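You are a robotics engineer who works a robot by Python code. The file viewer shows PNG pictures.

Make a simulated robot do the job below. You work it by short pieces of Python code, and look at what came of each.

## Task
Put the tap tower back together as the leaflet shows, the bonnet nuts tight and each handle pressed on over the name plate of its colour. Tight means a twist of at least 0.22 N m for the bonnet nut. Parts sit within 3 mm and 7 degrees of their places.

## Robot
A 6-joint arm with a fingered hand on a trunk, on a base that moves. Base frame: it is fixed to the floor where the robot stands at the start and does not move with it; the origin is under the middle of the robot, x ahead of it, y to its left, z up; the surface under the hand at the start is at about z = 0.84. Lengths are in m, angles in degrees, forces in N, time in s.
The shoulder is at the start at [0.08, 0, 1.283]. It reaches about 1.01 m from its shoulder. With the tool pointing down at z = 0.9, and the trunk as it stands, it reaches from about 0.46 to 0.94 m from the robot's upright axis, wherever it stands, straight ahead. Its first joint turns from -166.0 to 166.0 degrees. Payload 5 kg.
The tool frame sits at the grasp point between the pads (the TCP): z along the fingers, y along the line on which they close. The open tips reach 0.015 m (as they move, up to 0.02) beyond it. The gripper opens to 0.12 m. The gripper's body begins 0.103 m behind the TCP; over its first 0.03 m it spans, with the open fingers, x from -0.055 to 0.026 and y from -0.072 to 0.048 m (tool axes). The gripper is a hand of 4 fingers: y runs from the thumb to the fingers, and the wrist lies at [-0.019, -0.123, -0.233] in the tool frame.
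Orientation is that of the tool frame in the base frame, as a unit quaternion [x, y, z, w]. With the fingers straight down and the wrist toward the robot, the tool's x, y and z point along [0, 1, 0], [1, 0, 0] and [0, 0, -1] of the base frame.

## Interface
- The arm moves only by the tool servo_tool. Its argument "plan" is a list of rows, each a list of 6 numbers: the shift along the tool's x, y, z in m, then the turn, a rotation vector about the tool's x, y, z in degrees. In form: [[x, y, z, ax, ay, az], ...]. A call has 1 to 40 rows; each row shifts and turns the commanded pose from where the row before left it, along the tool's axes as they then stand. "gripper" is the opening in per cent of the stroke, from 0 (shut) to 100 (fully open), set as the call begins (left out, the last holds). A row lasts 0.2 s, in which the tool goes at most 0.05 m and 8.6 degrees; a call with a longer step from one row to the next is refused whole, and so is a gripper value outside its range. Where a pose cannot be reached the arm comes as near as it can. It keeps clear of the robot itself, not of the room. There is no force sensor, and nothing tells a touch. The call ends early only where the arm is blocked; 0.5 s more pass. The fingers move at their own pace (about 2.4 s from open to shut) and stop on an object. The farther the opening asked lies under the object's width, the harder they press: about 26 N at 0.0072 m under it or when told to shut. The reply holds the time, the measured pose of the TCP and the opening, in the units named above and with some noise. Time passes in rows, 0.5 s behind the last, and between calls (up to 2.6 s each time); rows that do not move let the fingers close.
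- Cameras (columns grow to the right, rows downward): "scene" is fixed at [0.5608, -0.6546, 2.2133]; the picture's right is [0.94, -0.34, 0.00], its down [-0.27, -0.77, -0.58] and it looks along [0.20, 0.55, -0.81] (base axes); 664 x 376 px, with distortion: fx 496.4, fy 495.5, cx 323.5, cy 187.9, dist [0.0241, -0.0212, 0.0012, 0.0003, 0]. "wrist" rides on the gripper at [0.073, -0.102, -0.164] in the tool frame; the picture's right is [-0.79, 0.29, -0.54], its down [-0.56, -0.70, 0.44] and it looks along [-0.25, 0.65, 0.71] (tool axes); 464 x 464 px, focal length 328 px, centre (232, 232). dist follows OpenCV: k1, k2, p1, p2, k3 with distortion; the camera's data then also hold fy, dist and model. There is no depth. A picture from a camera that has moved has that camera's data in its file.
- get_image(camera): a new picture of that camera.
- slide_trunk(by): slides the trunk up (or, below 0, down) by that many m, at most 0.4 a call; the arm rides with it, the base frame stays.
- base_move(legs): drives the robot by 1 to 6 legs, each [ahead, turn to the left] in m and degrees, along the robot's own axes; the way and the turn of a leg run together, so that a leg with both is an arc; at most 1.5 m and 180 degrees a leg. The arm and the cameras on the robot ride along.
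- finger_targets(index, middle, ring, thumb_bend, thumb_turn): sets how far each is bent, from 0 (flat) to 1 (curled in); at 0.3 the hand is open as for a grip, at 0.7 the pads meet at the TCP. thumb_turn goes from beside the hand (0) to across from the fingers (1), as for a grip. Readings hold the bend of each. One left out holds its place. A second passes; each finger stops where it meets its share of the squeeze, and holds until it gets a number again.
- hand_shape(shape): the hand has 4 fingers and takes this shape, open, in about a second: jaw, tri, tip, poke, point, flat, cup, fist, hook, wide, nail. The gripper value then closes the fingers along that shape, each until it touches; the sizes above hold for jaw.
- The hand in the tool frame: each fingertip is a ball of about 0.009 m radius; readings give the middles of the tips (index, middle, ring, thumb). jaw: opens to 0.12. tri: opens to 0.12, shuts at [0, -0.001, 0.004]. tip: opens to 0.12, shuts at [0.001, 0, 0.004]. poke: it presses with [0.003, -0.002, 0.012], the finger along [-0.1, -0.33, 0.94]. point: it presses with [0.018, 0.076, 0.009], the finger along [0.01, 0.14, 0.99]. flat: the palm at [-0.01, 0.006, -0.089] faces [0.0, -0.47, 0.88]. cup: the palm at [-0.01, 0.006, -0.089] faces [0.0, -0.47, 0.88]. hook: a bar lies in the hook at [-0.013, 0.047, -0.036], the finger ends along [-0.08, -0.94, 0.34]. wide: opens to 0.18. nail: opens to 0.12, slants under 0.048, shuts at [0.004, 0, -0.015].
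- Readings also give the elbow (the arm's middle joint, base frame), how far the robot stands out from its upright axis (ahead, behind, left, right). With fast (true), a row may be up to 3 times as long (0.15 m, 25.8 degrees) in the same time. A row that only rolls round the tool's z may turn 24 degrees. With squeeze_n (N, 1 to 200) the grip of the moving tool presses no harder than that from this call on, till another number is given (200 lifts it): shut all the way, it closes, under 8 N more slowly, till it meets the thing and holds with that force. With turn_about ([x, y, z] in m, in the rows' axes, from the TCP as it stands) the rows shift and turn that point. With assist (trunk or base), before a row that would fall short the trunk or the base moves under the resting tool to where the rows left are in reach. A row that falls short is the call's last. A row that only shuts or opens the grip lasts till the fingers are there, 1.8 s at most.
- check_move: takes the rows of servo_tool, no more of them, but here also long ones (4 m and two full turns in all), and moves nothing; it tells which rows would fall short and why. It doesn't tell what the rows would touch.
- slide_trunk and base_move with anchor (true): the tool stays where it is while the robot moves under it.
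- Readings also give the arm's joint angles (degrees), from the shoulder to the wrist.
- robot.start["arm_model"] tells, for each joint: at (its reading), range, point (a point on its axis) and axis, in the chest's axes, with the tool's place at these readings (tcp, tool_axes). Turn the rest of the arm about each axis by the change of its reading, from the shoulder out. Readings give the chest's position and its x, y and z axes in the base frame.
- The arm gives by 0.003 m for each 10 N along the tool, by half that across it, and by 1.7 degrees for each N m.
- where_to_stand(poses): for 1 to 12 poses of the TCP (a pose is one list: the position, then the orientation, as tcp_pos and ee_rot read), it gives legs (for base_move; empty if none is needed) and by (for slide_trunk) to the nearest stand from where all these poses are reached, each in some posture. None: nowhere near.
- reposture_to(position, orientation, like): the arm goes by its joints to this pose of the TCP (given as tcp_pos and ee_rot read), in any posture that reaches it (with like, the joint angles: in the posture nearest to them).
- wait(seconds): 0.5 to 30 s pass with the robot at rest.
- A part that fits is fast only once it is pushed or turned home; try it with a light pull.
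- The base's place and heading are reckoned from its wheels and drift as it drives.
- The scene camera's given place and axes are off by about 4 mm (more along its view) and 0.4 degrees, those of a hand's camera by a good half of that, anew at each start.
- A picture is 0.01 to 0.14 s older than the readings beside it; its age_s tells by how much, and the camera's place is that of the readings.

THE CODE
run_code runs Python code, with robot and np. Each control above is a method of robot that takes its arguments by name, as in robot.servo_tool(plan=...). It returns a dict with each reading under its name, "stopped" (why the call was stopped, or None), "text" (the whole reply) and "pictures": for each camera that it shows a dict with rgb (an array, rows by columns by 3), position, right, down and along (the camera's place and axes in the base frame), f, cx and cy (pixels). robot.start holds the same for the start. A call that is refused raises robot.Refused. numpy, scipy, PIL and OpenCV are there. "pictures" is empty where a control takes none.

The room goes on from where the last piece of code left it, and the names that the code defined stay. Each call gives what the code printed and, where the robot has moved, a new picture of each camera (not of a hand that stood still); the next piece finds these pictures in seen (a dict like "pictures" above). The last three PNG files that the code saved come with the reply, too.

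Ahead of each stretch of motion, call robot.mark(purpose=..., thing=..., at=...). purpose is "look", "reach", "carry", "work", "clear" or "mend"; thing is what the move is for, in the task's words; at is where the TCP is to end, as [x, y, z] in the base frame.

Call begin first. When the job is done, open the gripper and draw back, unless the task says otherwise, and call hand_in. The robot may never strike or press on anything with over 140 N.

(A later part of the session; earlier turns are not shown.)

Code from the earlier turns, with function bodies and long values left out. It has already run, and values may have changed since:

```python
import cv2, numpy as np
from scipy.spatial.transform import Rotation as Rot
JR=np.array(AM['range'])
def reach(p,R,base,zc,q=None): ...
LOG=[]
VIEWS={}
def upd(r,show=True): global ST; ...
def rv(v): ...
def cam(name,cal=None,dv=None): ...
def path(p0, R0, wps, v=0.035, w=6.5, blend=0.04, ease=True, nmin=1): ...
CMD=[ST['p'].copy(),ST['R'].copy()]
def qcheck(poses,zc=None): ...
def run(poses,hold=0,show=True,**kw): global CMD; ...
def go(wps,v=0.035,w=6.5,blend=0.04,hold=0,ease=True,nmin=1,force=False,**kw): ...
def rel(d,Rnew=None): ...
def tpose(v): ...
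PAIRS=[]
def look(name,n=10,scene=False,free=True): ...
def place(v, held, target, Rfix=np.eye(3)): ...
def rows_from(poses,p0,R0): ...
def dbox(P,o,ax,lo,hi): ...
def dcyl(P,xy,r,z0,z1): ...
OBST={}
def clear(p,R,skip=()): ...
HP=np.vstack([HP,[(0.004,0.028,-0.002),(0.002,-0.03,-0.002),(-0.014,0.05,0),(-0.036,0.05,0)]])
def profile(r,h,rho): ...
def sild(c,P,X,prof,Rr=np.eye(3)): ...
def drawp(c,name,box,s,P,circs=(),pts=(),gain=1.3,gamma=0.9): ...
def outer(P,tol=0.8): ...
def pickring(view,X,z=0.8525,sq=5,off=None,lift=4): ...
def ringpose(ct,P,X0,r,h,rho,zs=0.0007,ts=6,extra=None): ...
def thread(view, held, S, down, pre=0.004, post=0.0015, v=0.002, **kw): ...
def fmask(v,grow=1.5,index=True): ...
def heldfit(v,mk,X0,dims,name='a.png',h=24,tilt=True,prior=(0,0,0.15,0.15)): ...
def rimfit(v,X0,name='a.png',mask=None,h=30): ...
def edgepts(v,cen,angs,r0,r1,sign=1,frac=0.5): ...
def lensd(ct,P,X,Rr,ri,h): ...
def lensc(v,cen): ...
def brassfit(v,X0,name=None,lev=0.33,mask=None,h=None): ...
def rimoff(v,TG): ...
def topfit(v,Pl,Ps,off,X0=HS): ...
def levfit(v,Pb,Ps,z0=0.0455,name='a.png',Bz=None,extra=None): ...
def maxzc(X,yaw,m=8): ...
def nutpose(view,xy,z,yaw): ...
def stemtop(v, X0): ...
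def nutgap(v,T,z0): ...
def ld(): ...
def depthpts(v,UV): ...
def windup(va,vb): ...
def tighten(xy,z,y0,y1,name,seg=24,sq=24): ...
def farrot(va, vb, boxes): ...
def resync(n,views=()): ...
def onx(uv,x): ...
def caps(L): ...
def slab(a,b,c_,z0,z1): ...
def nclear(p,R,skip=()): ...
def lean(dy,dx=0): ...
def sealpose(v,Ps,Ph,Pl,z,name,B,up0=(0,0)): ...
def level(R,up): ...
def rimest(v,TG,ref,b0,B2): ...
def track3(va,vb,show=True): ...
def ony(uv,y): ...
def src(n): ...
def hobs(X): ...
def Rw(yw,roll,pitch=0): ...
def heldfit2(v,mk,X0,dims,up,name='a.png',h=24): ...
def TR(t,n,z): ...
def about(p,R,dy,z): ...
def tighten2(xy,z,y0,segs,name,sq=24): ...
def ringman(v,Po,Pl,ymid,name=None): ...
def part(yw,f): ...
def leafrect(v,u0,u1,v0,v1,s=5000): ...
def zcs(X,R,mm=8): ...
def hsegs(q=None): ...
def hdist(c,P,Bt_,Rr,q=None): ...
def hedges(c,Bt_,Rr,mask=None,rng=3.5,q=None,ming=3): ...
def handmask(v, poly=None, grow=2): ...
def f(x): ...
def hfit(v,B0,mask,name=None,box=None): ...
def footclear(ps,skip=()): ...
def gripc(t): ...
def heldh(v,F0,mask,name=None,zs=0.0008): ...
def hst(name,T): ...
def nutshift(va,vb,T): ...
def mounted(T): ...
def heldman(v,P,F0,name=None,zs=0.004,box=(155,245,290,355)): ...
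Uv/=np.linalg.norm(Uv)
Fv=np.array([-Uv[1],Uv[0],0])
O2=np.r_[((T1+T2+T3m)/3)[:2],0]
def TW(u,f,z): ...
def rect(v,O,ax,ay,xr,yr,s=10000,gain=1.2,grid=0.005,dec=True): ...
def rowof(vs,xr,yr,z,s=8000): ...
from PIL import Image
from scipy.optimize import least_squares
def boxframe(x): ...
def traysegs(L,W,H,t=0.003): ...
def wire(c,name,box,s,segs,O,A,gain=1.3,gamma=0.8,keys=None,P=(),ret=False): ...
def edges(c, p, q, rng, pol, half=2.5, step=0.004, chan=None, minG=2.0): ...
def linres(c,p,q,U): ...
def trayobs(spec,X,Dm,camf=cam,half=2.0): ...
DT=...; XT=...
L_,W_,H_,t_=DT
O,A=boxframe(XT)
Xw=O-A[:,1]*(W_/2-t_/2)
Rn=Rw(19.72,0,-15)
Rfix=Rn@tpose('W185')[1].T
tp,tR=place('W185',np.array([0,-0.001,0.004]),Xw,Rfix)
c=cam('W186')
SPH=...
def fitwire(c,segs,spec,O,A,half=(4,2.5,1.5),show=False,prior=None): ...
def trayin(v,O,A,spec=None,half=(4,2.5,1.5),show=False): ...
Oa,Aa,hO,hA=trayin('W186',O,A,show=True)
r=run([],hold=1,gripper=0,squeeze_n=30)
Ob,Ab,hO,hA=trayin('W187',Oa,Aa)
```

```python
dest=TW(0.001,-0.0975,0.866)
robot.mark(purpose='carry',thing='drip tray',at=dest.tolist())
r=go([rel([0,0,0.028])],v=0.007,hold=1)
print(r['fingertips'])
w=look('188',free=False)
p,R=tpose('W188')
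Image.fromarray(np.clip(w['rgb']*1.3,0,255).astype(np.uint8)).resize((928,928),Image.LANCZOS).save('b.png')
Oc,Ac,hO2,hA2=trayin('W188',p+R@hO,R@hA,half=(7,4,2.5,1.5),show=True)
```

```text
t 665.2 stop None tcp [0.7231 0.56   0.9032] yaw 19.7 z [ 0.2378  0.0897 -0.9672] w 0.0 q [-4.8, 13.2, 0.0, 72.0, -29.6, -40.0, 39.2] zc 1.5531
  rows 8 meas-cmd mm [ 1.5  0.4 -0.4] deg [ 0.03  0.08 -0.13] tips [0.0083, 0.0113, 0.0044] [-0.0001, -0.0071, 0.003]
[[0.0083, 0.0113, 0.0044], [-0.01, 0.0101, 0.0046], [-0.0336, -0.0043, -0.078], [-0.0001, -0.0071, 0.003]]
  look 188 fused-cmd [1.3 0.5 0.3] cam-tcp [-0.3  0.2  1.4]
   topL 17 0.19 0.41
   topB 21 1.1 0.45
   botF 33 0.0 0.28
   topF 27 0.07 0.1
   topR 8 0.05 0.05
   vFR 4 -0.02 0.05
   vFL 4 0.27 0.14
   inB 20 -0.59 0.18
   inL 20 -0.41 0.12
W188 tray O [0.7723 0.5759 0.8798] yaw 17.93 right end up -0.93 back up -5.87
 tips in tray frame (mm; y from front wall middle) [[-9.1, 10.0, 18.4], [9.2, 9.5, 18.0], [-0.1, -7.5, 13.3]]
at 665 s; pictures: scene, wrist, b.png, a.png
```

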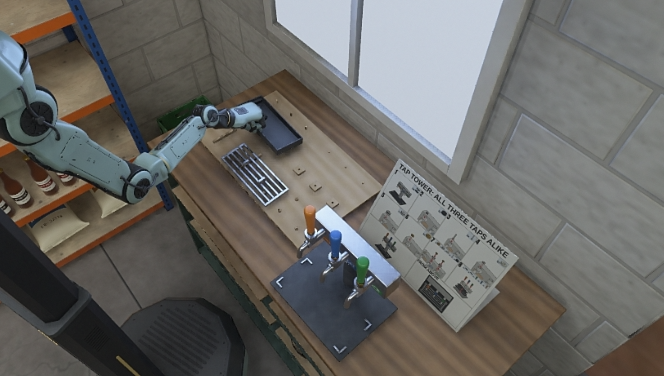

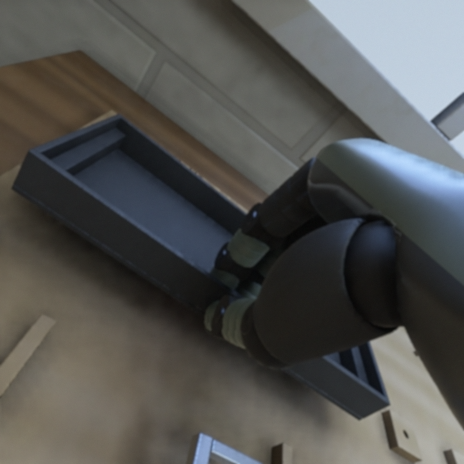

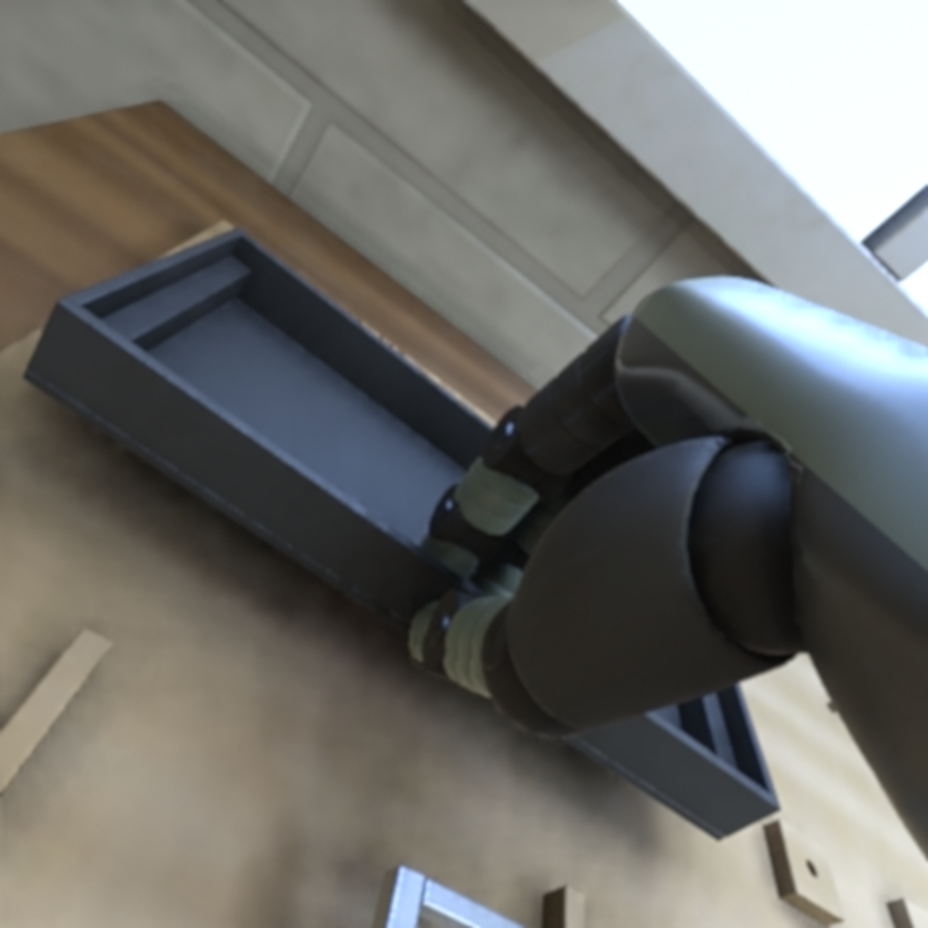

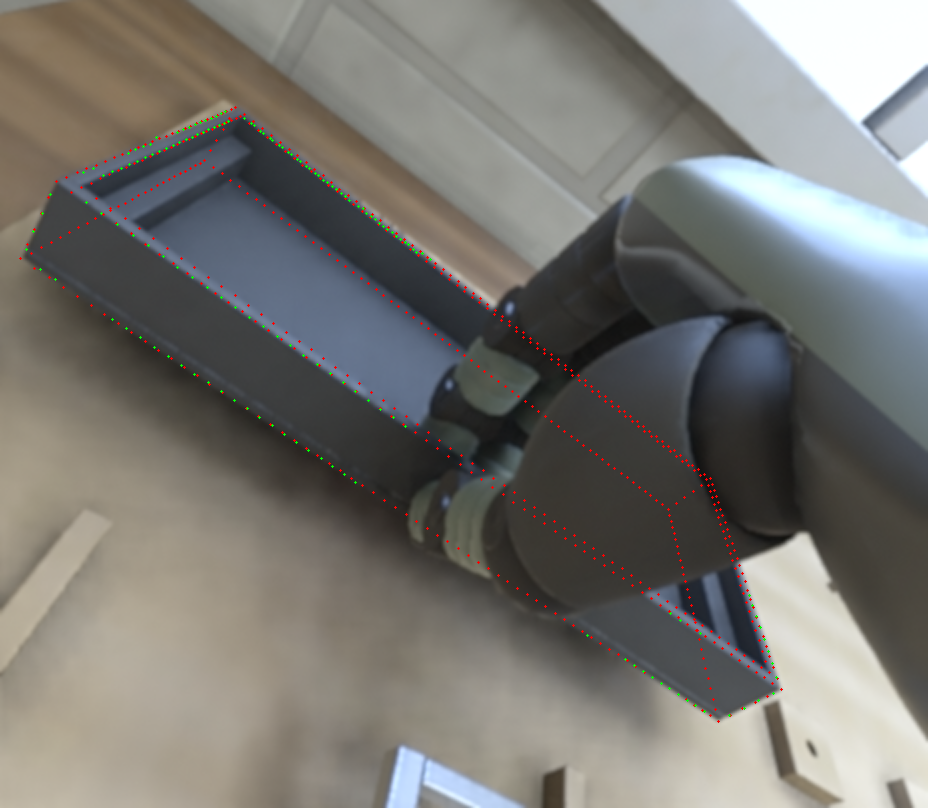

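```python
def fitwire(c,segs,spec,O,A,half=(4,2.5,1.5),show=False,prior=None):
    for h in half:
        OB=[(k,edges(c,O+A@segs[k][0],O+A@segs[k][1],sp[0],sp[1],half=h,chan=sp[2] if len(sp)>2 else None)) for k,sp in spec.items()]
        def res(z,show=False):
            On=O+z[:3]; An=rv(z[3:])@A; out=[]
            for k,U in OB:
                e=linres(c,On+An@segs[k][0],On+An@segs[k][1],U); out.append(e/0.3/np.sqrt(max(1,len(e)/6)))
                if show and len(e): print('  ',k,len(e),e.mean().round(2),e.std().round(2))
            return np.concatenate(out+[z/(prior if prior is not None else np.r_[[0.02]*3,[0.2]*3])])
        z=least_squares(res,np.zeros(6),loss='soft_l1',x_scale=np.r_[[1e-3]*3,[0.01]*3]).x
        if show and h==half[-1]: res(z,True)
        O=O+z[:3]; A=rv(z[3:])@A
    return O,A,np.vstack([U for k,U in OB])
# edges of the tray against itself only (they do not depend on the background)
SPI={'topF':([(0.03,0.40),(0.80,0.97)],1),'inB':([(0.02,0.36)],1),'inL':([(0.15,0.9)],1),'inR':([(0.05,0.33)],-1),'vFR':([(0.15,0.85)],0),'vFL':([(0.15,0.85)],0),'botF':([(0.8,0.97)],0),'topR':([(0.04,0.36)],0)}
Oc,Ac,hO2,hA2=trayin('W188',Oc,Ac,SPI,half=(2.5,1.5),show=True)
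Aw=np.c_[Uv,Fv,[0,0,1]]
Rfix=Aw@Ac.T
p,R=tpose('W188'); tR=Rfix@CMD[1]
def uf(p): d=np.array(p)-O2; return np.round([d@Uv,d@Fv,p[2]],4)
print(uf(CMD[0]),np.degrees(Rot.from_matrix(Rfix).as_rotvec()))
W1=TW(-0.615,0.18,0.955)
r=go([(W1,tR)],v=0.014,w=2.0,hold=1)
print(r['fingertips'])
w=look('189',free=False)
p,R=tpose('W189')
Od,Ad,hO3,hA3=trayin('W189',p+R@hO2,R@hA2,SPI,half=(5,2.5,1.5),show=True)
print('in-hand change',(1000*(hO3-hO2)).round(1),np.degrees(Rot.from_matrix(hA3@hA2.T).as_rotvec()).round(2))
```

```text
topF 35 0.09 0.11
   inB 22 -0.01 0.45
   inL 18 -0.18 0.16
   inR 6 0.04 0.08
   vFR 4 -0.02 0.03
   vFL 4 0.25 0.09
   botF 9 -0.01 0.05
   topR 8 -0.01 0.12
W188 tray O [0.7726 0.576  0.8801] yaw 17.81 right end up -0.88 back up -5.48
 tips in tray frame (mm; y from front wall middle) [[-9.0, 9.8, 18.4], [9.3, 9.4, 18.0], [0.1, -7.7, 13.5]]
[-0.639   0.1947  0.9036] [ 1.0077 -5.4607  3.6357]
t 667.3 stop None tcp [0.7178 0.5335 0.955 ] yaw 23.6 z [ 0.323   0.1225 -0.9384] w 0.0 q [-2.4, 6.5, 0.0, 86.6, -24.7, -39.9, 28.6] zc 1.5531
  rows 8 meas-cmd mm [1.1 1.6 0. ] deg [-0.05  0.02 -0.18] tips [0.0098, 0.0107, 0.0045] [-0.0001, -0.0071, 0.003]
[[0.0098, 0.0107, 0.0045], [-0.0117, 0.01, 0.0043], [-0.0336, -0.0043, -0.078], [-0.0001, -0.0071, 0.003]]
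  look 189 fused-cmd [1.2 1.  0. ] cam-tcp [ 0.1 -1.2  0.1]
   topF 35 0.12 0.13
   inB 22 0.05 0.05
   inL 18 -0.14 0.17
   inR 7 -0.05 0.03
   vFR 4 0.03 0.03
   vFL 4 0.18 0.13
   botF 11 -0.1 0.04
   topR 5 0.07 0.07
W189 tray O [0.7686 0.5514 0.9362] yaw 21.06 right end up 0.12 back up -0.17
 tips in tray frame (mm; y from front wall middle) [[-11.1, 9.2, 18.1], [10.4, 9.3, 18.3], [-0.5, -7.6, 13.4]]
in-hand change [-0.9 -0.2  0.1] [ 0.24 -0.08  0.32]
at 667 s; pictures: scene, wrist, a.png
```

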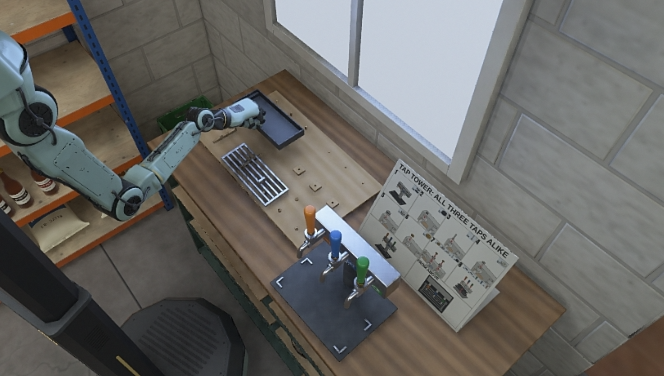

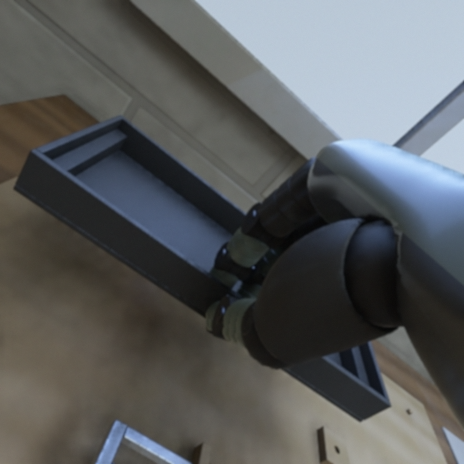

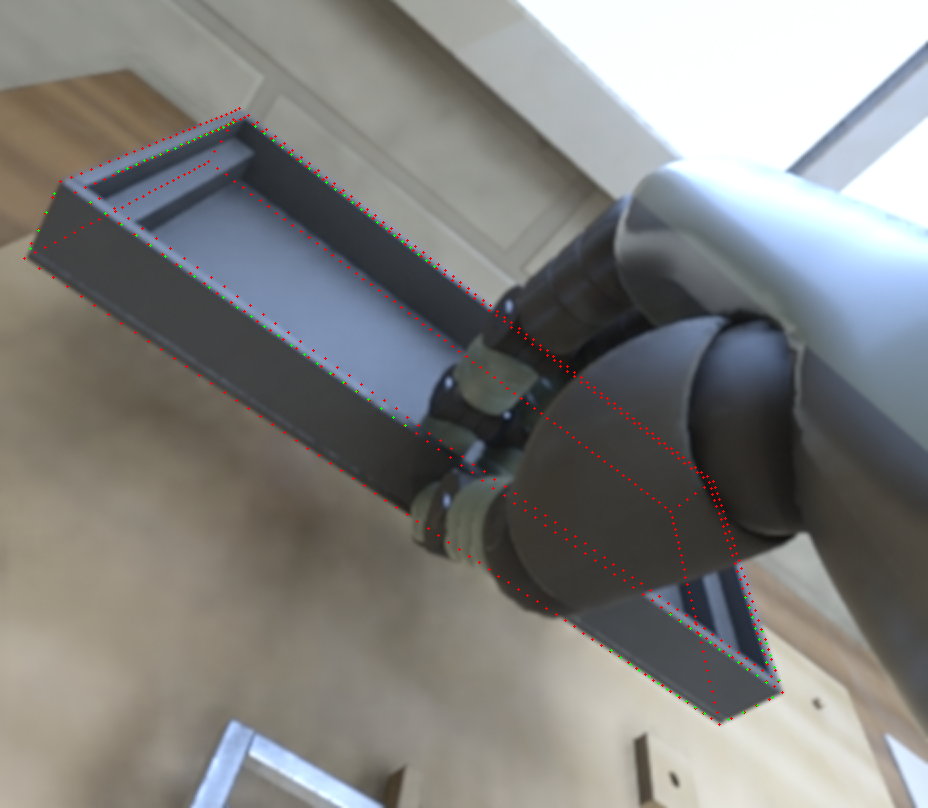

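```python
Aw=np.c_[Uv,Fv,[0,0,1]]
Rfix=Aw@Ad.T
TC=TW(0.001,-0.0455,0.866)
tp,tR=place('W189',hO3,TC,Rfix); print(uf(tp),np.degrees(Rot.from_matrix(Rfix).as_rotvec()))
wps=[(TW(-0.27,-0.115,0.952),tR),(TW(-0.035,-0.130,0.905),tR),(tp,tR)]
poses=path(*CMD,wps,0.024,6.5,0.07)
g=np.array([[a,b,c] for a in np.linspace(-0.134,0.134,28) for b in np.linspace(-0.054,0.054,12) for c in(0,0.027)])
TP=hO3+g@hA3.T
print(OBST.keys())
for p,R in poses[::2]+poses[-1:]:
    P=p+TP@R.T; o={k:f(P).min() for k,f in OBST.items() if k!='tray'}; k=min(o,key=o.get)
    print(uf(p),'tray',k,o[k].round(3),'zmin',P[:,2].min().round(3),'hand',clear(p,R,('tray',)))
print(len(poses),qcheck(poses)[0])
print(HP.shape,HP.min(0),HP.max(0))
```

```text
[ 0.0006 -0.1011  0.8847] [ 0.1722 -0.1169  0.3467]
dict_keys(['head', 'post', 'tap1', 'tap2', 'tap3', 'leaf', 'stem1', 'stem2', 'tray', 'grid', 'stem3', 'strip1', 'h2', 'h3', 'h1'])
[-0.6091  0.175   0.9549] tray grid 0.069 zmin 0.936 hand ('grid', np.float64(0.055))
[-0.5796  0.1498  0.9547] tray grid 0.057 zmin 0.936 hand ('grid', np.float64(0.054))
[-0.5443  0.1195  0.9544] tray grid 0.054 zmin 0.935 hand ('grid', np.float64(0.053))
[-0.5089  0.0893  0.9541] tray grid 0.054 zmin 0.935 hand ('grid', np.float64(0.053))
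[-0.4736  0.0591  0.9538] tray grid 0.053 zmin 0.935 hand ('grid', np.float64(0.053))
[-0.4382  0.0289  0.9535] tray grid 0.053 zmin 0.935 hand ('grid', np.float64(0.059))
[-0.4029 -0.0014  0.9532] tray grid 0.053 zmin 0.934 hand ('grid', np.float64(0.072))
[-0.3675 -0.0316  0.9528] tray grid 0.053 zmin 0.934 hand ('grid', np.float64(0.079))
[-0.3322 -0.0618  0.9525] tray grid 0.052 zmin 0.934 hand ('grid', np.float64(0.1))
[-0.2959 -0.0895  0.9514] tray grid 0.052 zmin 0.933 hand ('grid', np.float64(0.131))
[-0.2563 -0.1085  0.9475] tray h1 0.017 zmin 0.929 hand ('h1', np.float64(0.121))
[-0.2134 -0.1183  0.9406] tray h1 0.001 zmin 0.922 hand ('h1', np.float64(0.089))
[-0.168  -0.1215  0.9316] tray h1 0.004 zmin 0.913 hand ('h1', np.float64(0.063))
[-0.1225 -0.1244  0.9225] tray h2 0.007 zmin 0.904 hand ('h1', np.float64(0.056))
[-0.0769 -0.1273  0.9134] tray h2 0.01 zmin 0.895 hand ('h1', np.float64(0.065))
[-0.0335 -0.1254  0.9027] tray h2 0.008 zmin 0.884 hand ('h2', np.float64(0.057))
[-0.0049 -0.1055  0.8878] tray h2 0.0 zmin 0.869 hand ('h2', np.float64(0.038))
[ 0.0006 -0.1011  0.8847] tray stem3 0.0 zmin 0.866 hand ('h2', np.float64(0.035))
34 [59 57 54 51 48 46 43 41 39 38 36 35 34 34 33 33 33 33 34 35 37 39 41 39 38 37 37 37 36 37 38 40 42 43]
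(30, 3) [-0.04  -0.123 -0.233] [0.073 0.05  0.   ]
at 667 s; pictures: none, as the robot has not moved
```

```python
SPT=np.array([TW(u,f,z) for u in(-0.095,0,0.095) for f,z in[(-0.055,0.985),(-0.04,0.985),(-0.055,1.01),(-0.05,1.04),(-0.02,1.05),(-0.016,1.08),(-0.015,1.13),(-0.015,1.19)]])
def handgap(p,R,lo=(-0.06,-0.075,-0.155),hi=(0.03,0.062,-0.025)):
    a=dbox(SPT,p,R.T,lo,hi).min()
    return round(a,3)
for p,R in poses[18::2]+poses[-1:]:
    P=p+TP@R.T; o={k:OBST[k](P).min().round(3) for k in('head','post','tap1','tap2','leaf')}
    print(uf(p),o,'top',P[:,2].max().round(3),'hand',handgap(p,R))
```

```text
[-0.2959 -0.0895  0.9514] {'head': np.float64(1.11), 'post': np.float64(0.142), 'tap1': np.float64(0.078), 'tap2': np.float64(0.156), 'leaf': np.float64(0.201)} top 0.96 hand 0.143
[-0.2563 -0.1085  0.9475] {'head': np.float64(1.114), 'post': np.float64(0.114), 'tap1': np.float64(0.065), 'tap2': np.float64(0.122), 'leaf': np.float64(0.21)} top 0.956 hand 0.104
[-0.2134 -0.1183  0.9406] {'head': np.float64(1.122), 'post': np.float64(0.086), 'tap1': np.float64(0.071), 'tap2': np.float64(0.094), 'leaf': np.float64(0.215)} top 0.949 hand 0.062
[-0.168  -0.1215  0.9316] {'head': np.float64(1.131), 'post': np.float64(0.064), 'tap1': np.float64(0.08), 'tap2': np.float64(0.082), 'leaf': np.float64(0.214)} top 0.94 hand 0.023
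[-0.1225 -0.1244  0.9225] {'head': np.float64(1.14), 'post': np.float64(0.061), 'tap1': np.float64(0.089), 'tap2': np.float64(0.089), 'leaf': np.float64(0.213)} top 0.931 hand 0.024
[-0.0769 -0.1273  0.9134] {'head': np.float64(1.149), 'post': np.float64(0.064), 'tap1': np.float64(0.098), 'tap2': np.float64(0.098), 'leaf': np.float64(0.212)} top 0.922 hand 0.031
[-0.0335 -0.1254  0.9027] {'head': np.float64(1.16), 'post': np.float64(0.062), 'tap1': np.float64(0.109), 'tap2': np.float64(0.109), 'leaf': np.float64(0.207)} top 0.911 hand 0.031
[-0.0049 -0.1055  0.8878] {'head': np.float64(1.174), 'post': np.float64(0.042), 'tap1': np.float64(0.124), 'tap2': np.float64(0.124), 'leaf': np.float64(0.184)} top 0.896 hand 0.019
[ 0.0006 -0.1011  0.8847] {'head': np.float64(1.177), 'post': np.float64(0.038), 'tap1': np.float64(0.127), 'tap2': np.float64(0.127), 'leaf': np.float64(0.179)} top 0.893 hand 0.016
at 667 s; pictures: none, as the robot has not moved
```

```python
r=go(wps,v=0.024,blend=0.07,hold=1)
print(r['fingertips'])
w=look('190',scene=True,free=False)
p,R=tpose('W190')
Oe,Ae,hO4,hA4=trayin('W190',p+R@hO3,R@hA3,SPI,half=(5,2.5,1.5),show=True)
print('in-hand change',(1000*(hO4-hO3)).round(1),np.degrees(Rot.from_matrix(hA4@hA3.T).as_rotvec()).round(2),uf(Oe))
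Image.fromarray(np.clip(w['rgb']*1.3,0,255).astype(np.uint8)).resize((928,928),Image.LANCZOS).save('b.png')
wire(cam('S190'),'c.png',(255,235,405,370),6,traysegs(*DT),Oe,Ae,keys=['topF','topL','topR','topB'])
```

```text
t 669.8 stop None tcp [0.6482 0.3356 0.9544] yaw 23.6 z [ 0.323   0.1225 -0.9384] w 0.0002 q [20.5, -16.5, 0.0, 109.7, 6.1, -36.2, -8.3] zc 1.5531
  rows 35 meas-cmd mm [-31.5 479.4  69.7] deg [-0.22  0.14 -0.53] tips [0.0111, 0.011, 0.0048] [0.0014, -0.0072, 0.0031]
t: 669.8
tcp_pos: [0.6482, 0.3356, 0.9544]
ee_rot: [0.54, 0.823, 0.142, 0.103]
grip_width: 0.0002
shape: tri
bend: [0.69, 0.7, 1.0, 0.7, 1.0]
fingertips: [[0.0111, 0.011, 0.0048], [-0.0149, 0.0085, 0.0051], [-0.0336, -0.0043, -0.078], [0.0014, -0.0072, 0.0031]]
joint angles: [20.5, -16.5, 0.0, 109.7, 6.1, -36.2, -8.3]
elbow: [0.1484, 0.1333, 1.1526]
out of reach, approached as far as the arm can: row 11 (row 11: the arm would meet the robot's body; short by 0.023 m and 0.0 degrees)
joints allow a turn about the tool's z of: [0.0, -140.0]
trunk travel left (down, up): [-0.832, 0.008]
robot x, y, heading: [0.1618, 0.1074, 38.8]
stands out: [0.562, 0.296, 0.338, 0.338]
chest position: [0.1625, 0.1077, 1.5531]
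chest axes: [[0.7775, 0.6288, -0.0004], [-0.6288, 0.7775, 0.0], [0.0004, 0.0002, 1.0]]
[[0.0111, 0.011, 0.0048], [-0.0149, 0.0085, 0.0051], [-0.0336, -0.0043, -0.078], [0.0014, -0.0072, 0.0031]]
  look 190 fused-cmd [-32.  479.2  69.8] cam-tcp [-1.1 -0.4  0.1]
   topF 24 0.2 0.51
   inB 22 0.05 0.23
   inL 18 -0.15 0.29
   inR 3 -0.13 0.04
   vFL 3 0.21 0.02
   botF 11 -0.48 0.79
   topR 8 0.1 0.07
W190 tray O [0.7004 0.3544 0.9349] yaw 18.27 right end up 0.28 back up 0.11
 tips in tray frame (mm; y from front wall middle) [[-10.5, 7.0, 18.8], [15.6, 7.1, 17.9], [0.8, -9.7, 14.2]]
in-hand change [-0.3  1.6  1.4] [-0.17 -1.09  2.56] [-0.4557  0.1001  0.9349]
at 670 s; pictures: scene, wrist, a.png, b.png, c.png
```

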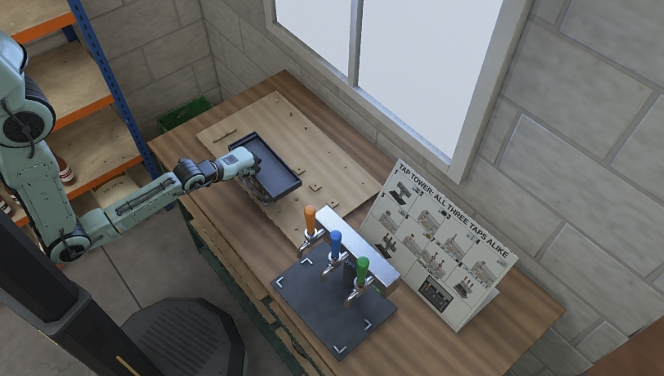

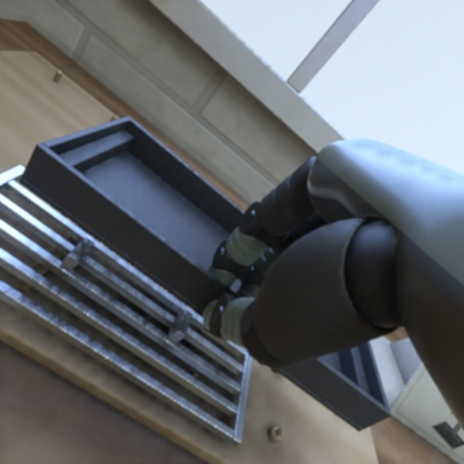

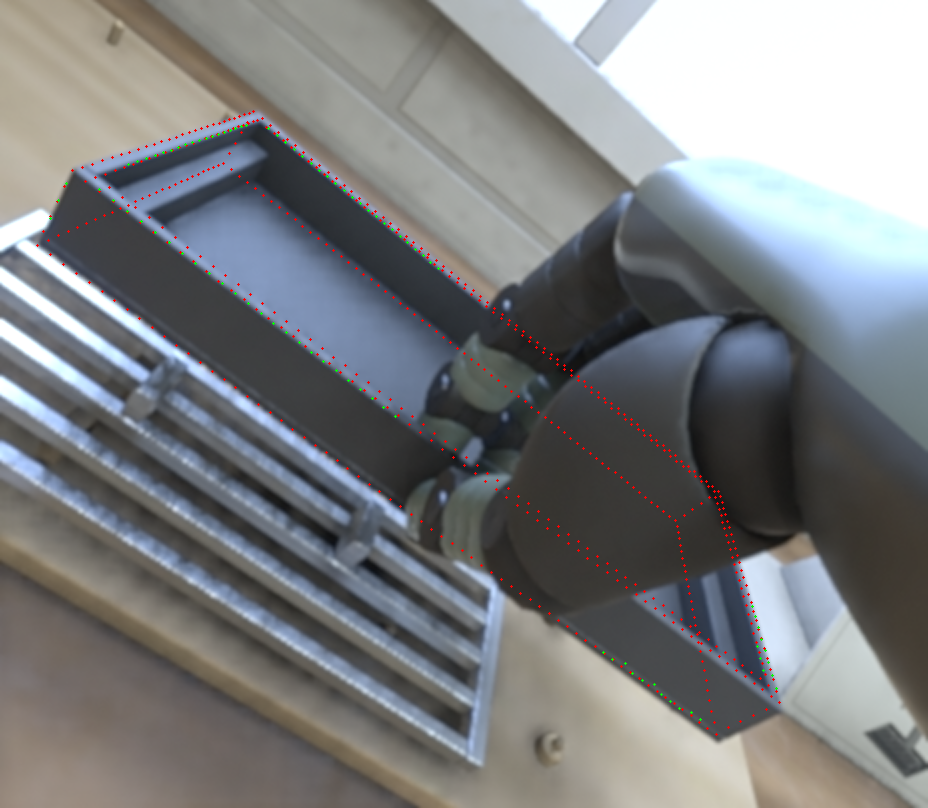

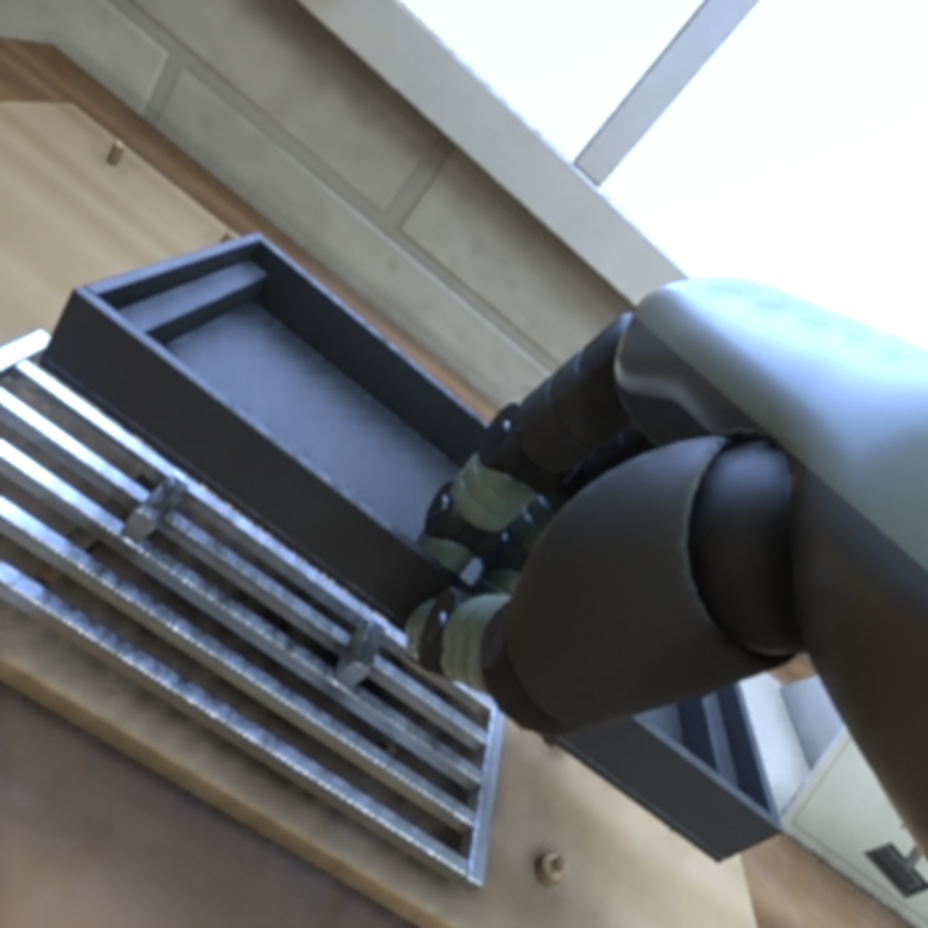

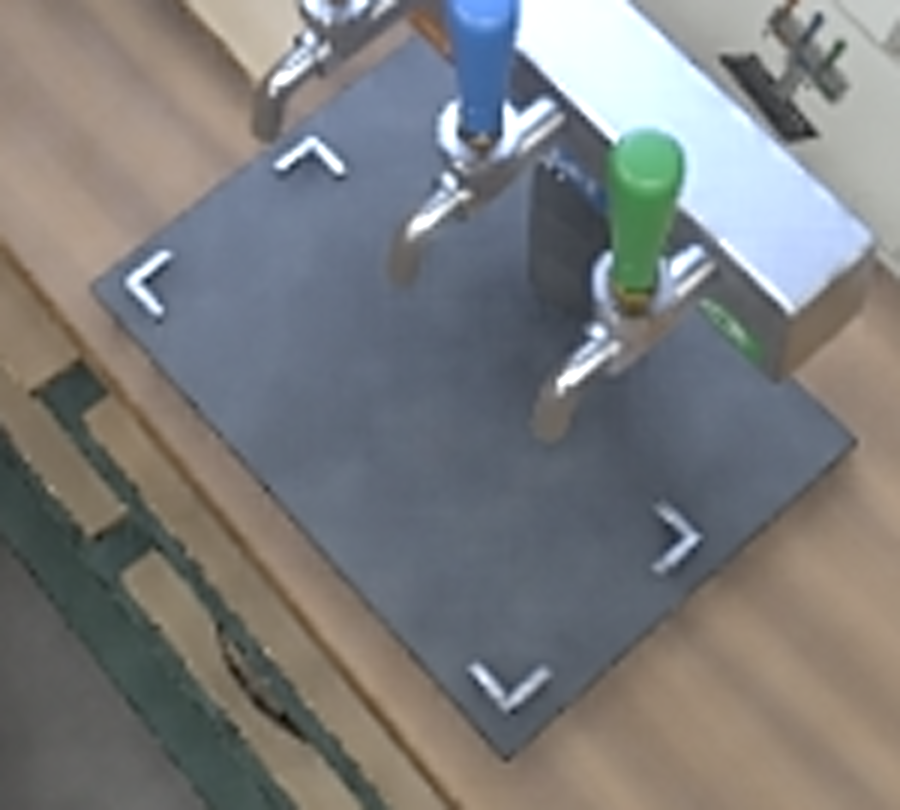

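```python
p,R=tpose('W190')
CMD=[0.5*(p+ST['p']),ST['R'].copy()]; VIEWS['W190']['cmd']=[CMD[0].copy(),CMD[1].copy()]; del PAIRS[:]
print(CMD[0],uf(CMD[0]))
print('min q2',min(s['joint angles'][1] for s in LOG), JR)
def qs(poses,zc=None):
    cpn=np.array(ST['chest position']); ca=np.array(ST['chest axes']); hd=np.degrees(np.arctan2(ca[0,1],ca[0,0]))
    q=np.array(ST['joint angles']); out=[]
    for p,R in poses:
        m,q=reach(p,R,(cpn[0],cpn[1],hd),zc or cpn[2],q); out.append(np.r_[q,m])
    return np.array(out)
def chk(poses):
    r=robot.check_move(plan=rows_from(poses,*CMD)); print(r['text'][:600]); return r
for wp in ([(TW(-0.35,0.045,0.95),tR),(TW(-0.24,-0.03,0.935),tR),(TW(-0.16,-0.10,0.91),tR),(TW(-0.05,-0.12,0.897),tR),(tp,tR)],
           [(TW(-0.35,0.035,0.95),tR),(TW(-0.26,-0.03,0.935),tR),(TW(-0.18,-0.11,0.91),tR),(TW(-0.05,-0.12,0.897),tR),(tp,tR)]):
    poses=path(*CMD,wp,0.022,6.5,0.05); Q=qs(poses); print(len(poses)); print(Q[::2].round(0)); chk(poses)
```

```text
[0.6479 0.3355 0.9544] [-0.4572  0.0443  0.9544]
min q2 -16.5 [[-164.  164.]
 [ -66.  124.]
 [   0.    0.]
 [   2.  147.]
 [-164.  164.]
 [-115.  115.]
 [-172.  172.]]
26
[[ 22. -16.   0. 109.   8. -36. -11.  38.]
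 [ 30. -16.   0. 108.  19. -38. -24.  39.]
 [ 38. -14.   0. 107.  29. -41. -37.  40.]
 [ 47. -13.   0. 106.  38. -46. -47.  41.]
 [ 55. -13.   0. 105.  44. -51. -56.  42.]
 [ 64. -12.   0. 103.  49. -56. -64.  44.]
 [ 72. -11.   0. 101.  52. -62. -71.  46.]
 [ 79.  -9.   0.  97.  55. -67. -77.  48.]
 [ 85.  -6.   0.  93.  57. -71. -82.  44.]
 [ 90.  -1.   0.  87.  57. -74. -86.  41.]
 [ 93.   5.   0.  79.  58. -76. -89.  39.]
 [ 94.  11.   0.  70.  58. -75. -92.  40.]
 [ 94.  17.   0.  60.  59. -73. -96.  42.]]
every row is in reach
fingertips at the last pose, as now bent (base frame): [[0.688, -0.129, 0.883], [0.697, -0.154, 0.883], [0.665, -0.187, 0.956], [0.676, -0.146, 0.879]]
26
[[ 22. -16.   0. 109.   8. -36. -11.  38.]
 [ 30. -16.   0. 109.  19. -38. -24.  38.]
 [ 39. -15.   0. 108.  30. -41. -38.  39.]
 [ 48. -14.   0. 106.  39. -46. -49.  41.]
 [ 57. -14.   0. 105.  45. -51. -58.  42.]
 [ 65. -14.   0. 104.  50. -57. -66.  43.]
 [ 74. -12.   0. 101.  54. -63. -73.  46.]
 [ 82. -11.   0.  98.  56. -69. -80.  46.]
 [ 87.  -7.   0.  94.  57. -73. -84.  42.]
 [ 91.  -2.   0.  87.  57. -75. -87.  40.]
 [ 93.   4.   0.  80.  58. -76. -89.  39.]
 [ 94.  11.   0.  70.  58. -76. -92.  39.]
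 [ 94.  17.   0.  60.  59. -73. -96.  42.]]
every row is in reach
fingertips at the last pose, as now bent (base frame): [[0.688, -0.13, 0.883], [0.697, -0.154, 0.882], [0.665, -0.187, 0.955], [0.676, -0.146, 0.878]]
at 670 s; pictures: scene, wrist
```

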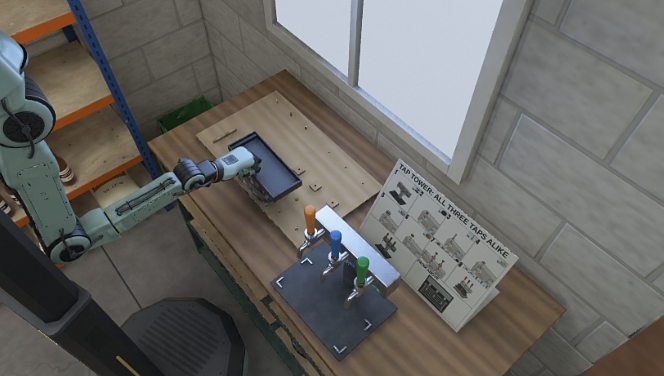

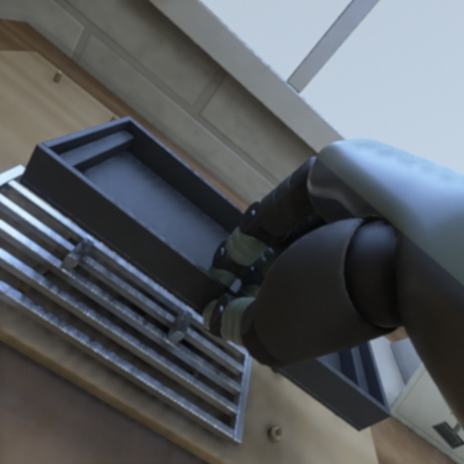

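```python
OBST['head']=lambda P: dbox(P,np.r_[O2[:2],0],[Uv,Fv,[0,0,1]],[-0.15,0.0485,0.995],[0.15,0.12,1.064])
sp=dict(SPI); sp.update({'topB':([(0.02,0.36)],1),'topL':([(0.1,0.9)],1),'topF':([(0.03,0.40)],1)})
Oe,Ae,hO4,hA4=trayin('W190',Oe,Ae,sp,half=(3,2,1.5),show=True)
Rfix=Aw@Ae.T
tp,tR=place('W190',hO4,TC,Rfix); print(uf(tp),np.degrees(Rot.from_matrix(Rfix).as_rotvec()))
wps=[(TW(-0.36,0.045,0.95),tR),(TW(-0.25,-0.04,0.932),tR),(TW(-0.17,-0.112,0.908),tR),(TW(-0.05,-0.12,0.897),tR),(tp,tR)]
poses=path(*CMD,wps,0.021,6.5,0.05)
TP=hO4+g@hA4.T
for p,R in poses[::2]+poses[-1:]:
    P=p+TP@R.T; o={k:float(OBST[k](P).min().round(3)) for k in('head','post','tap1','tap2','leaf','grid')}
    print(uf(p),o,'z',P[:,2].min().round(3),'hand',handgap(p,R))
print(len(poses),qs(poses)[:,1].round(0)); chk(poses)
```

```text
topF 24 0.04 0.15
   inB 22 -0.88 0.04
   inL 18 0.07 0.03
   inR 7 -0.15 0.11
   vFR 4 0.02 0.14
   vFL 2 0.18 0.98
   botF 11 -0.05 0.09
   topR 8 0.13 0.08
   topB 22 0.91 0.04
   topL 8 -0.09 0.13
W190 tray O [0.6978 0.3532 0.9352] yaw 18.13 right end up -0.13 back up -0.67
 tips in tray frame (mm; y from front wall middle) [[-10.9, 9.6, 17.9], [15.3, 9.7, 17.2], [0.5, -7.0, 13.2]]
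[ 0.0023 -0.0986  0.8846] [ 0.1053 -0.6754  3.2747]
[-0.4505  0.0444  0.9541] {'head': 0.167, 'post': 0.288, 'tap1': 0.217, 'tap2': 0.308, 'leaf': 0.221, 'grid': 0.053} z 0.934 hand 0.293
[-0.4168  0.0446  0.9526] {'head': 0.136, 'post': 0.255, 'tap1': 0.186, 'tap2': 0.276, 'leaf': 0.191, 'grid': 0.052} z 0.933 hand 0.257
[-0.3773  0.0422  0.9504] {'head': 0.101, 'post': 0.216, 'tap1': 0.151, 'tap2': 0.238, 'leaf': 0.157, 'grid': 0.05} z 0.931 hand 0.215
[-0.3415  0.029   0.9467] {'head': 0.071, 'post': 0.181, 'tap1': 0.12, 'tap2': 0.204, 'leaf': 0.135, 'grid': 0.046} z 0.928 hand 0.179
[-0.3093  0.0058  0.9417] {'head': 0.052, 'post': 0.149, 'tap1': 0.096, 'tap2': 0.174, 'leaf': 0.127, 'grid': 0.041} z 0.923 hand 0.149
[-0.2776 -0.0188  0.9364] {'head': 0.05, 'post': 0.117, 'tap1': 0.082, 'tap2': 0.148, 'leaf': 0.131, 'grid': 0.036} z 0.918 hand 0.12
[-0.2466 -0.044   0.9299] {'head': 0.057, 'post': 0.086, 'tap1': 0.082, 'tap2': 0.126, 'leaf': 0.145, 'grid': 0.03} z 0.911 hand 0.091
[-0.2167 -0.07    0.922 ] {'head': 0.066, 'post': 0.063, 'tap1': 0.09, 'tap2': 0.112, 'leaf': 0.165, 'grid': 0.029} z 0.903 hand 0.064
[-0.1864 -0.0945  0.9136] {'head': 0.081, 'post': 0.053, 'tap1': 0.098, 'tap2': 0.105, 'leaf': 0.184, 'grid': 0.054} z 0.895 hand 0.036
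[-0.152  -0.1099  0.9072] {'head': 0.094, 'post': 0.05, 'tap1': 0.105, 'tap2': 0.105, 'leaf': 0.197, 'grid': 0.091} z 0.888 hand 0.012
[-0.1133 -0.1158  0.9028] {'head': 0.101, 'post': 0.053, 'tap1': 0.109, 'tap2': 0.109, 'leaf': 0.201, 'grid': 0.129} z 0.884 hand 0.022
[-0.073  -0.1184  0.8991] {'head': 0.106, 'post': 0.056, 'tap1': 0.113, 'tap2': 0.113, 'leaf': 0.201, 'grid': 0.168} z 0.88 hand 0.029
[-0.0344 -0.1133  0.8932] {'head': 0.108, 'post': 0.051, 'tap1': 0.118, 'tap2': 0.119, 'leaf': 0.194, 'grid': 0.205} z 0.874 hand 0.022
[-0.0038 -0.1011  0.8861] {'head': 0.109, 'post': 0.039, 'tap1': 0.126, 'tap2': 0.126, 'leaf': 0.181, 'grid': 0.234} z 0.867 hand 0.016
[ 0.0023 -0.0986  0.8846] {'head': 0.109, 'post': 0.036, 'tap1': 0.127, 'tap2': 0.127, 'leaf': 0.178, 'grid': 0.24} z 0.866 hand 0.015
28 [-16. -16. -16. -15. -14. -14. -13. -14. -14. -14. -13. -13. -12. -11. -10.  -9.  -8.  -6.  -4.  -2.   1.   4.   7.  10.  13.  17.  19.  21.]
every row is in reach
fingertips at the last pose, as now bent (base frame): [[0.69, -0.13, 0.883], [0.7, -0.154, 0.883], [0.67, -0.188, 0.955], [0.679, -0.147, 0.878]]
at 670 s; pictures: scene, wrist, a.png
```

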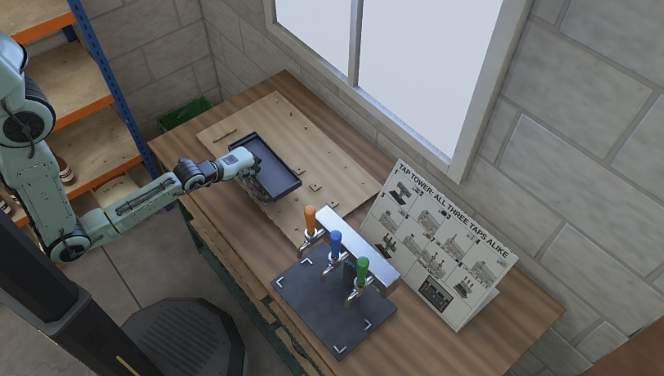

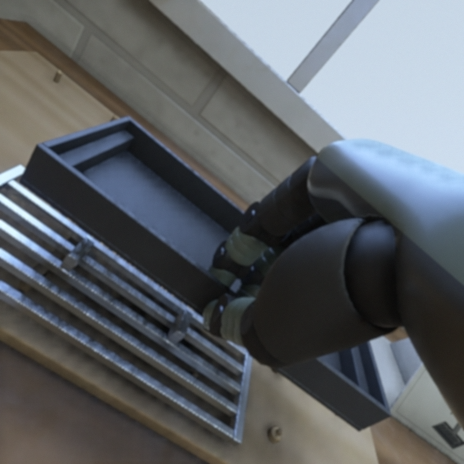

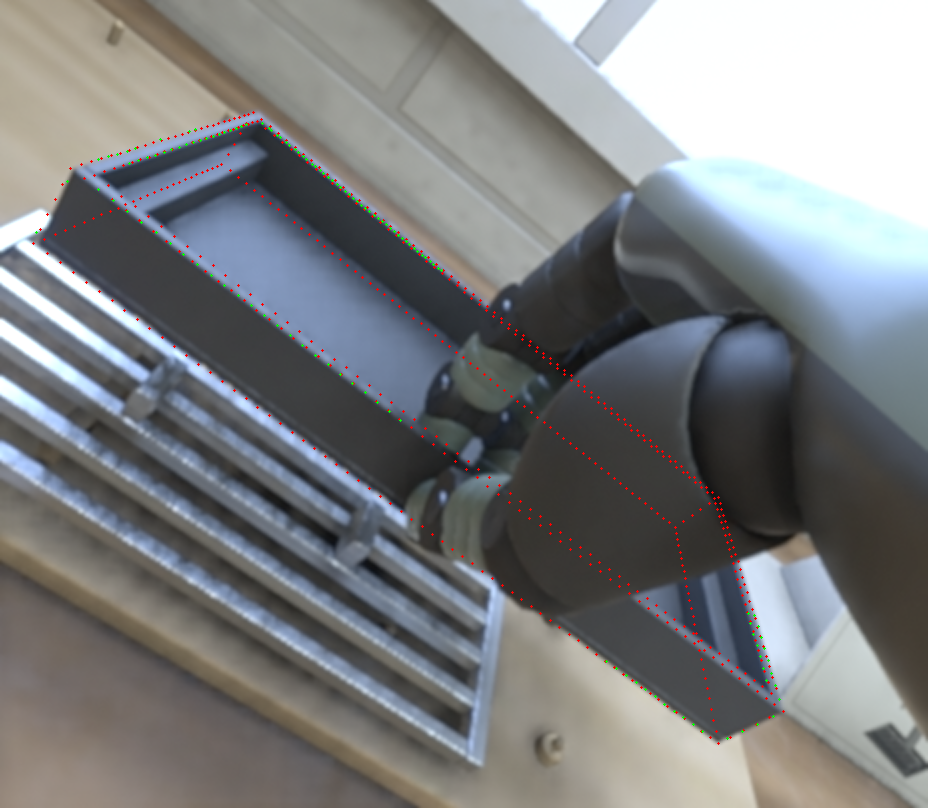

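```python
wps=[(TW(-0.36,0.042,0.95),tR),(TW(-0.255,-0.045,0.93),tR),(TW(-0.172,-0.122,0.905),tR),(TW(-0.05,-0.122,0.896),tR),(tp,tR)]
poses=path(*CMD,wps,0.021,6.5,0.05)
print(min(handgap(p,R) for p,R in poses))
rr=chk(poses)
assert 'every row' in rr['text']
robot.mark(purpose='carry',thing='drip tray',at=dest.tolist())
r=run(poses,hold=1)
print(r['fingertips'])
w=look('191',scene=True,free=False)
p,R=tpose('W191')
Of,Af,hO5,hA5=trayin('W191',p+R@hO4,R@hA4,SPI,half=(6,3,1.5),show=True)
print('in-hand change',(1000*(hO5-hO4)).round(1),np.degrees(Rot.from_matrix(hA5@hA4.T).as_rotvec()).round(2),uf(Of))
Image.fromarray(np.clip(w['rgb']*1.3,0,255).astype(np.uint8)).resize((928,928),Image.LANCZOS).save('b.png')
wire(cam('S191'),'c.png',(255,235,405,370),6,traysegs(*DT),Of,Af,keys=['topF','topL','topR','topB'])
```

```text
0.015
every row is in reach
fingertips at the last pose, as now bent (base frame): [[0.69, -0.13, 0.883], [0.7, -0.154, 0.882], [0.67, -0.188, 0.955], [0.679, -0.147, 0.878]]
t 675.9 stop None tcp [ 0.6828 -0.1449  0.883 ] yaw 26.9 z [ 0.327   0.1405 -0.9345] w 0.0 q [93.5, 20.8, 0.0, 53.6, 60.3, -73.8, -99.7] zc 1.5531
  rows 29 meas-cmd mm [ 0.3 -0.4 -1.6] deg [-0.11 -0.02 -0.09] tips [0.0118, 0.008, 0.0038] [-0.0039, -0.008, 0.0026]
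[[0.0118, 0.008, 0.0038], [-0.0109, 0.0099, 0.0062], [-0.0336, -0.0043, -0.078], [-0.0039, -0.008, 0.0026]]
  look 191 fused-cmd [ 0.6 -1.  -2. ] cam-tcp [ 0.6 -1.2 -0.7]
   inB 22 -0.01 0.12
   inL 8 0.06 0.35
   inR 3 0.28 0.14
   vFL 2 -0.17 0.26
   botF 2 -0.71 0.98
   topR 2 -1.24 0.01
W191 tray O [ 0.7345 -0.1253  0.8628] yaw 22.15 right end up -0.08 back up 1.14
 tips in tray frame (mm; y from front wall middle) [[-13.1, 5.2, 19.8], [9.4, 9.5, 18.6], [3.8, -9.0, 15.9]]
in-hand change [-1.2  1.2  1.7] [-1.23  0.28 -0.81] [ 0.0034 -0.0433  0.8628]
at 676 s; pictures: scene, wrist, a.png, b.png, c.png
```

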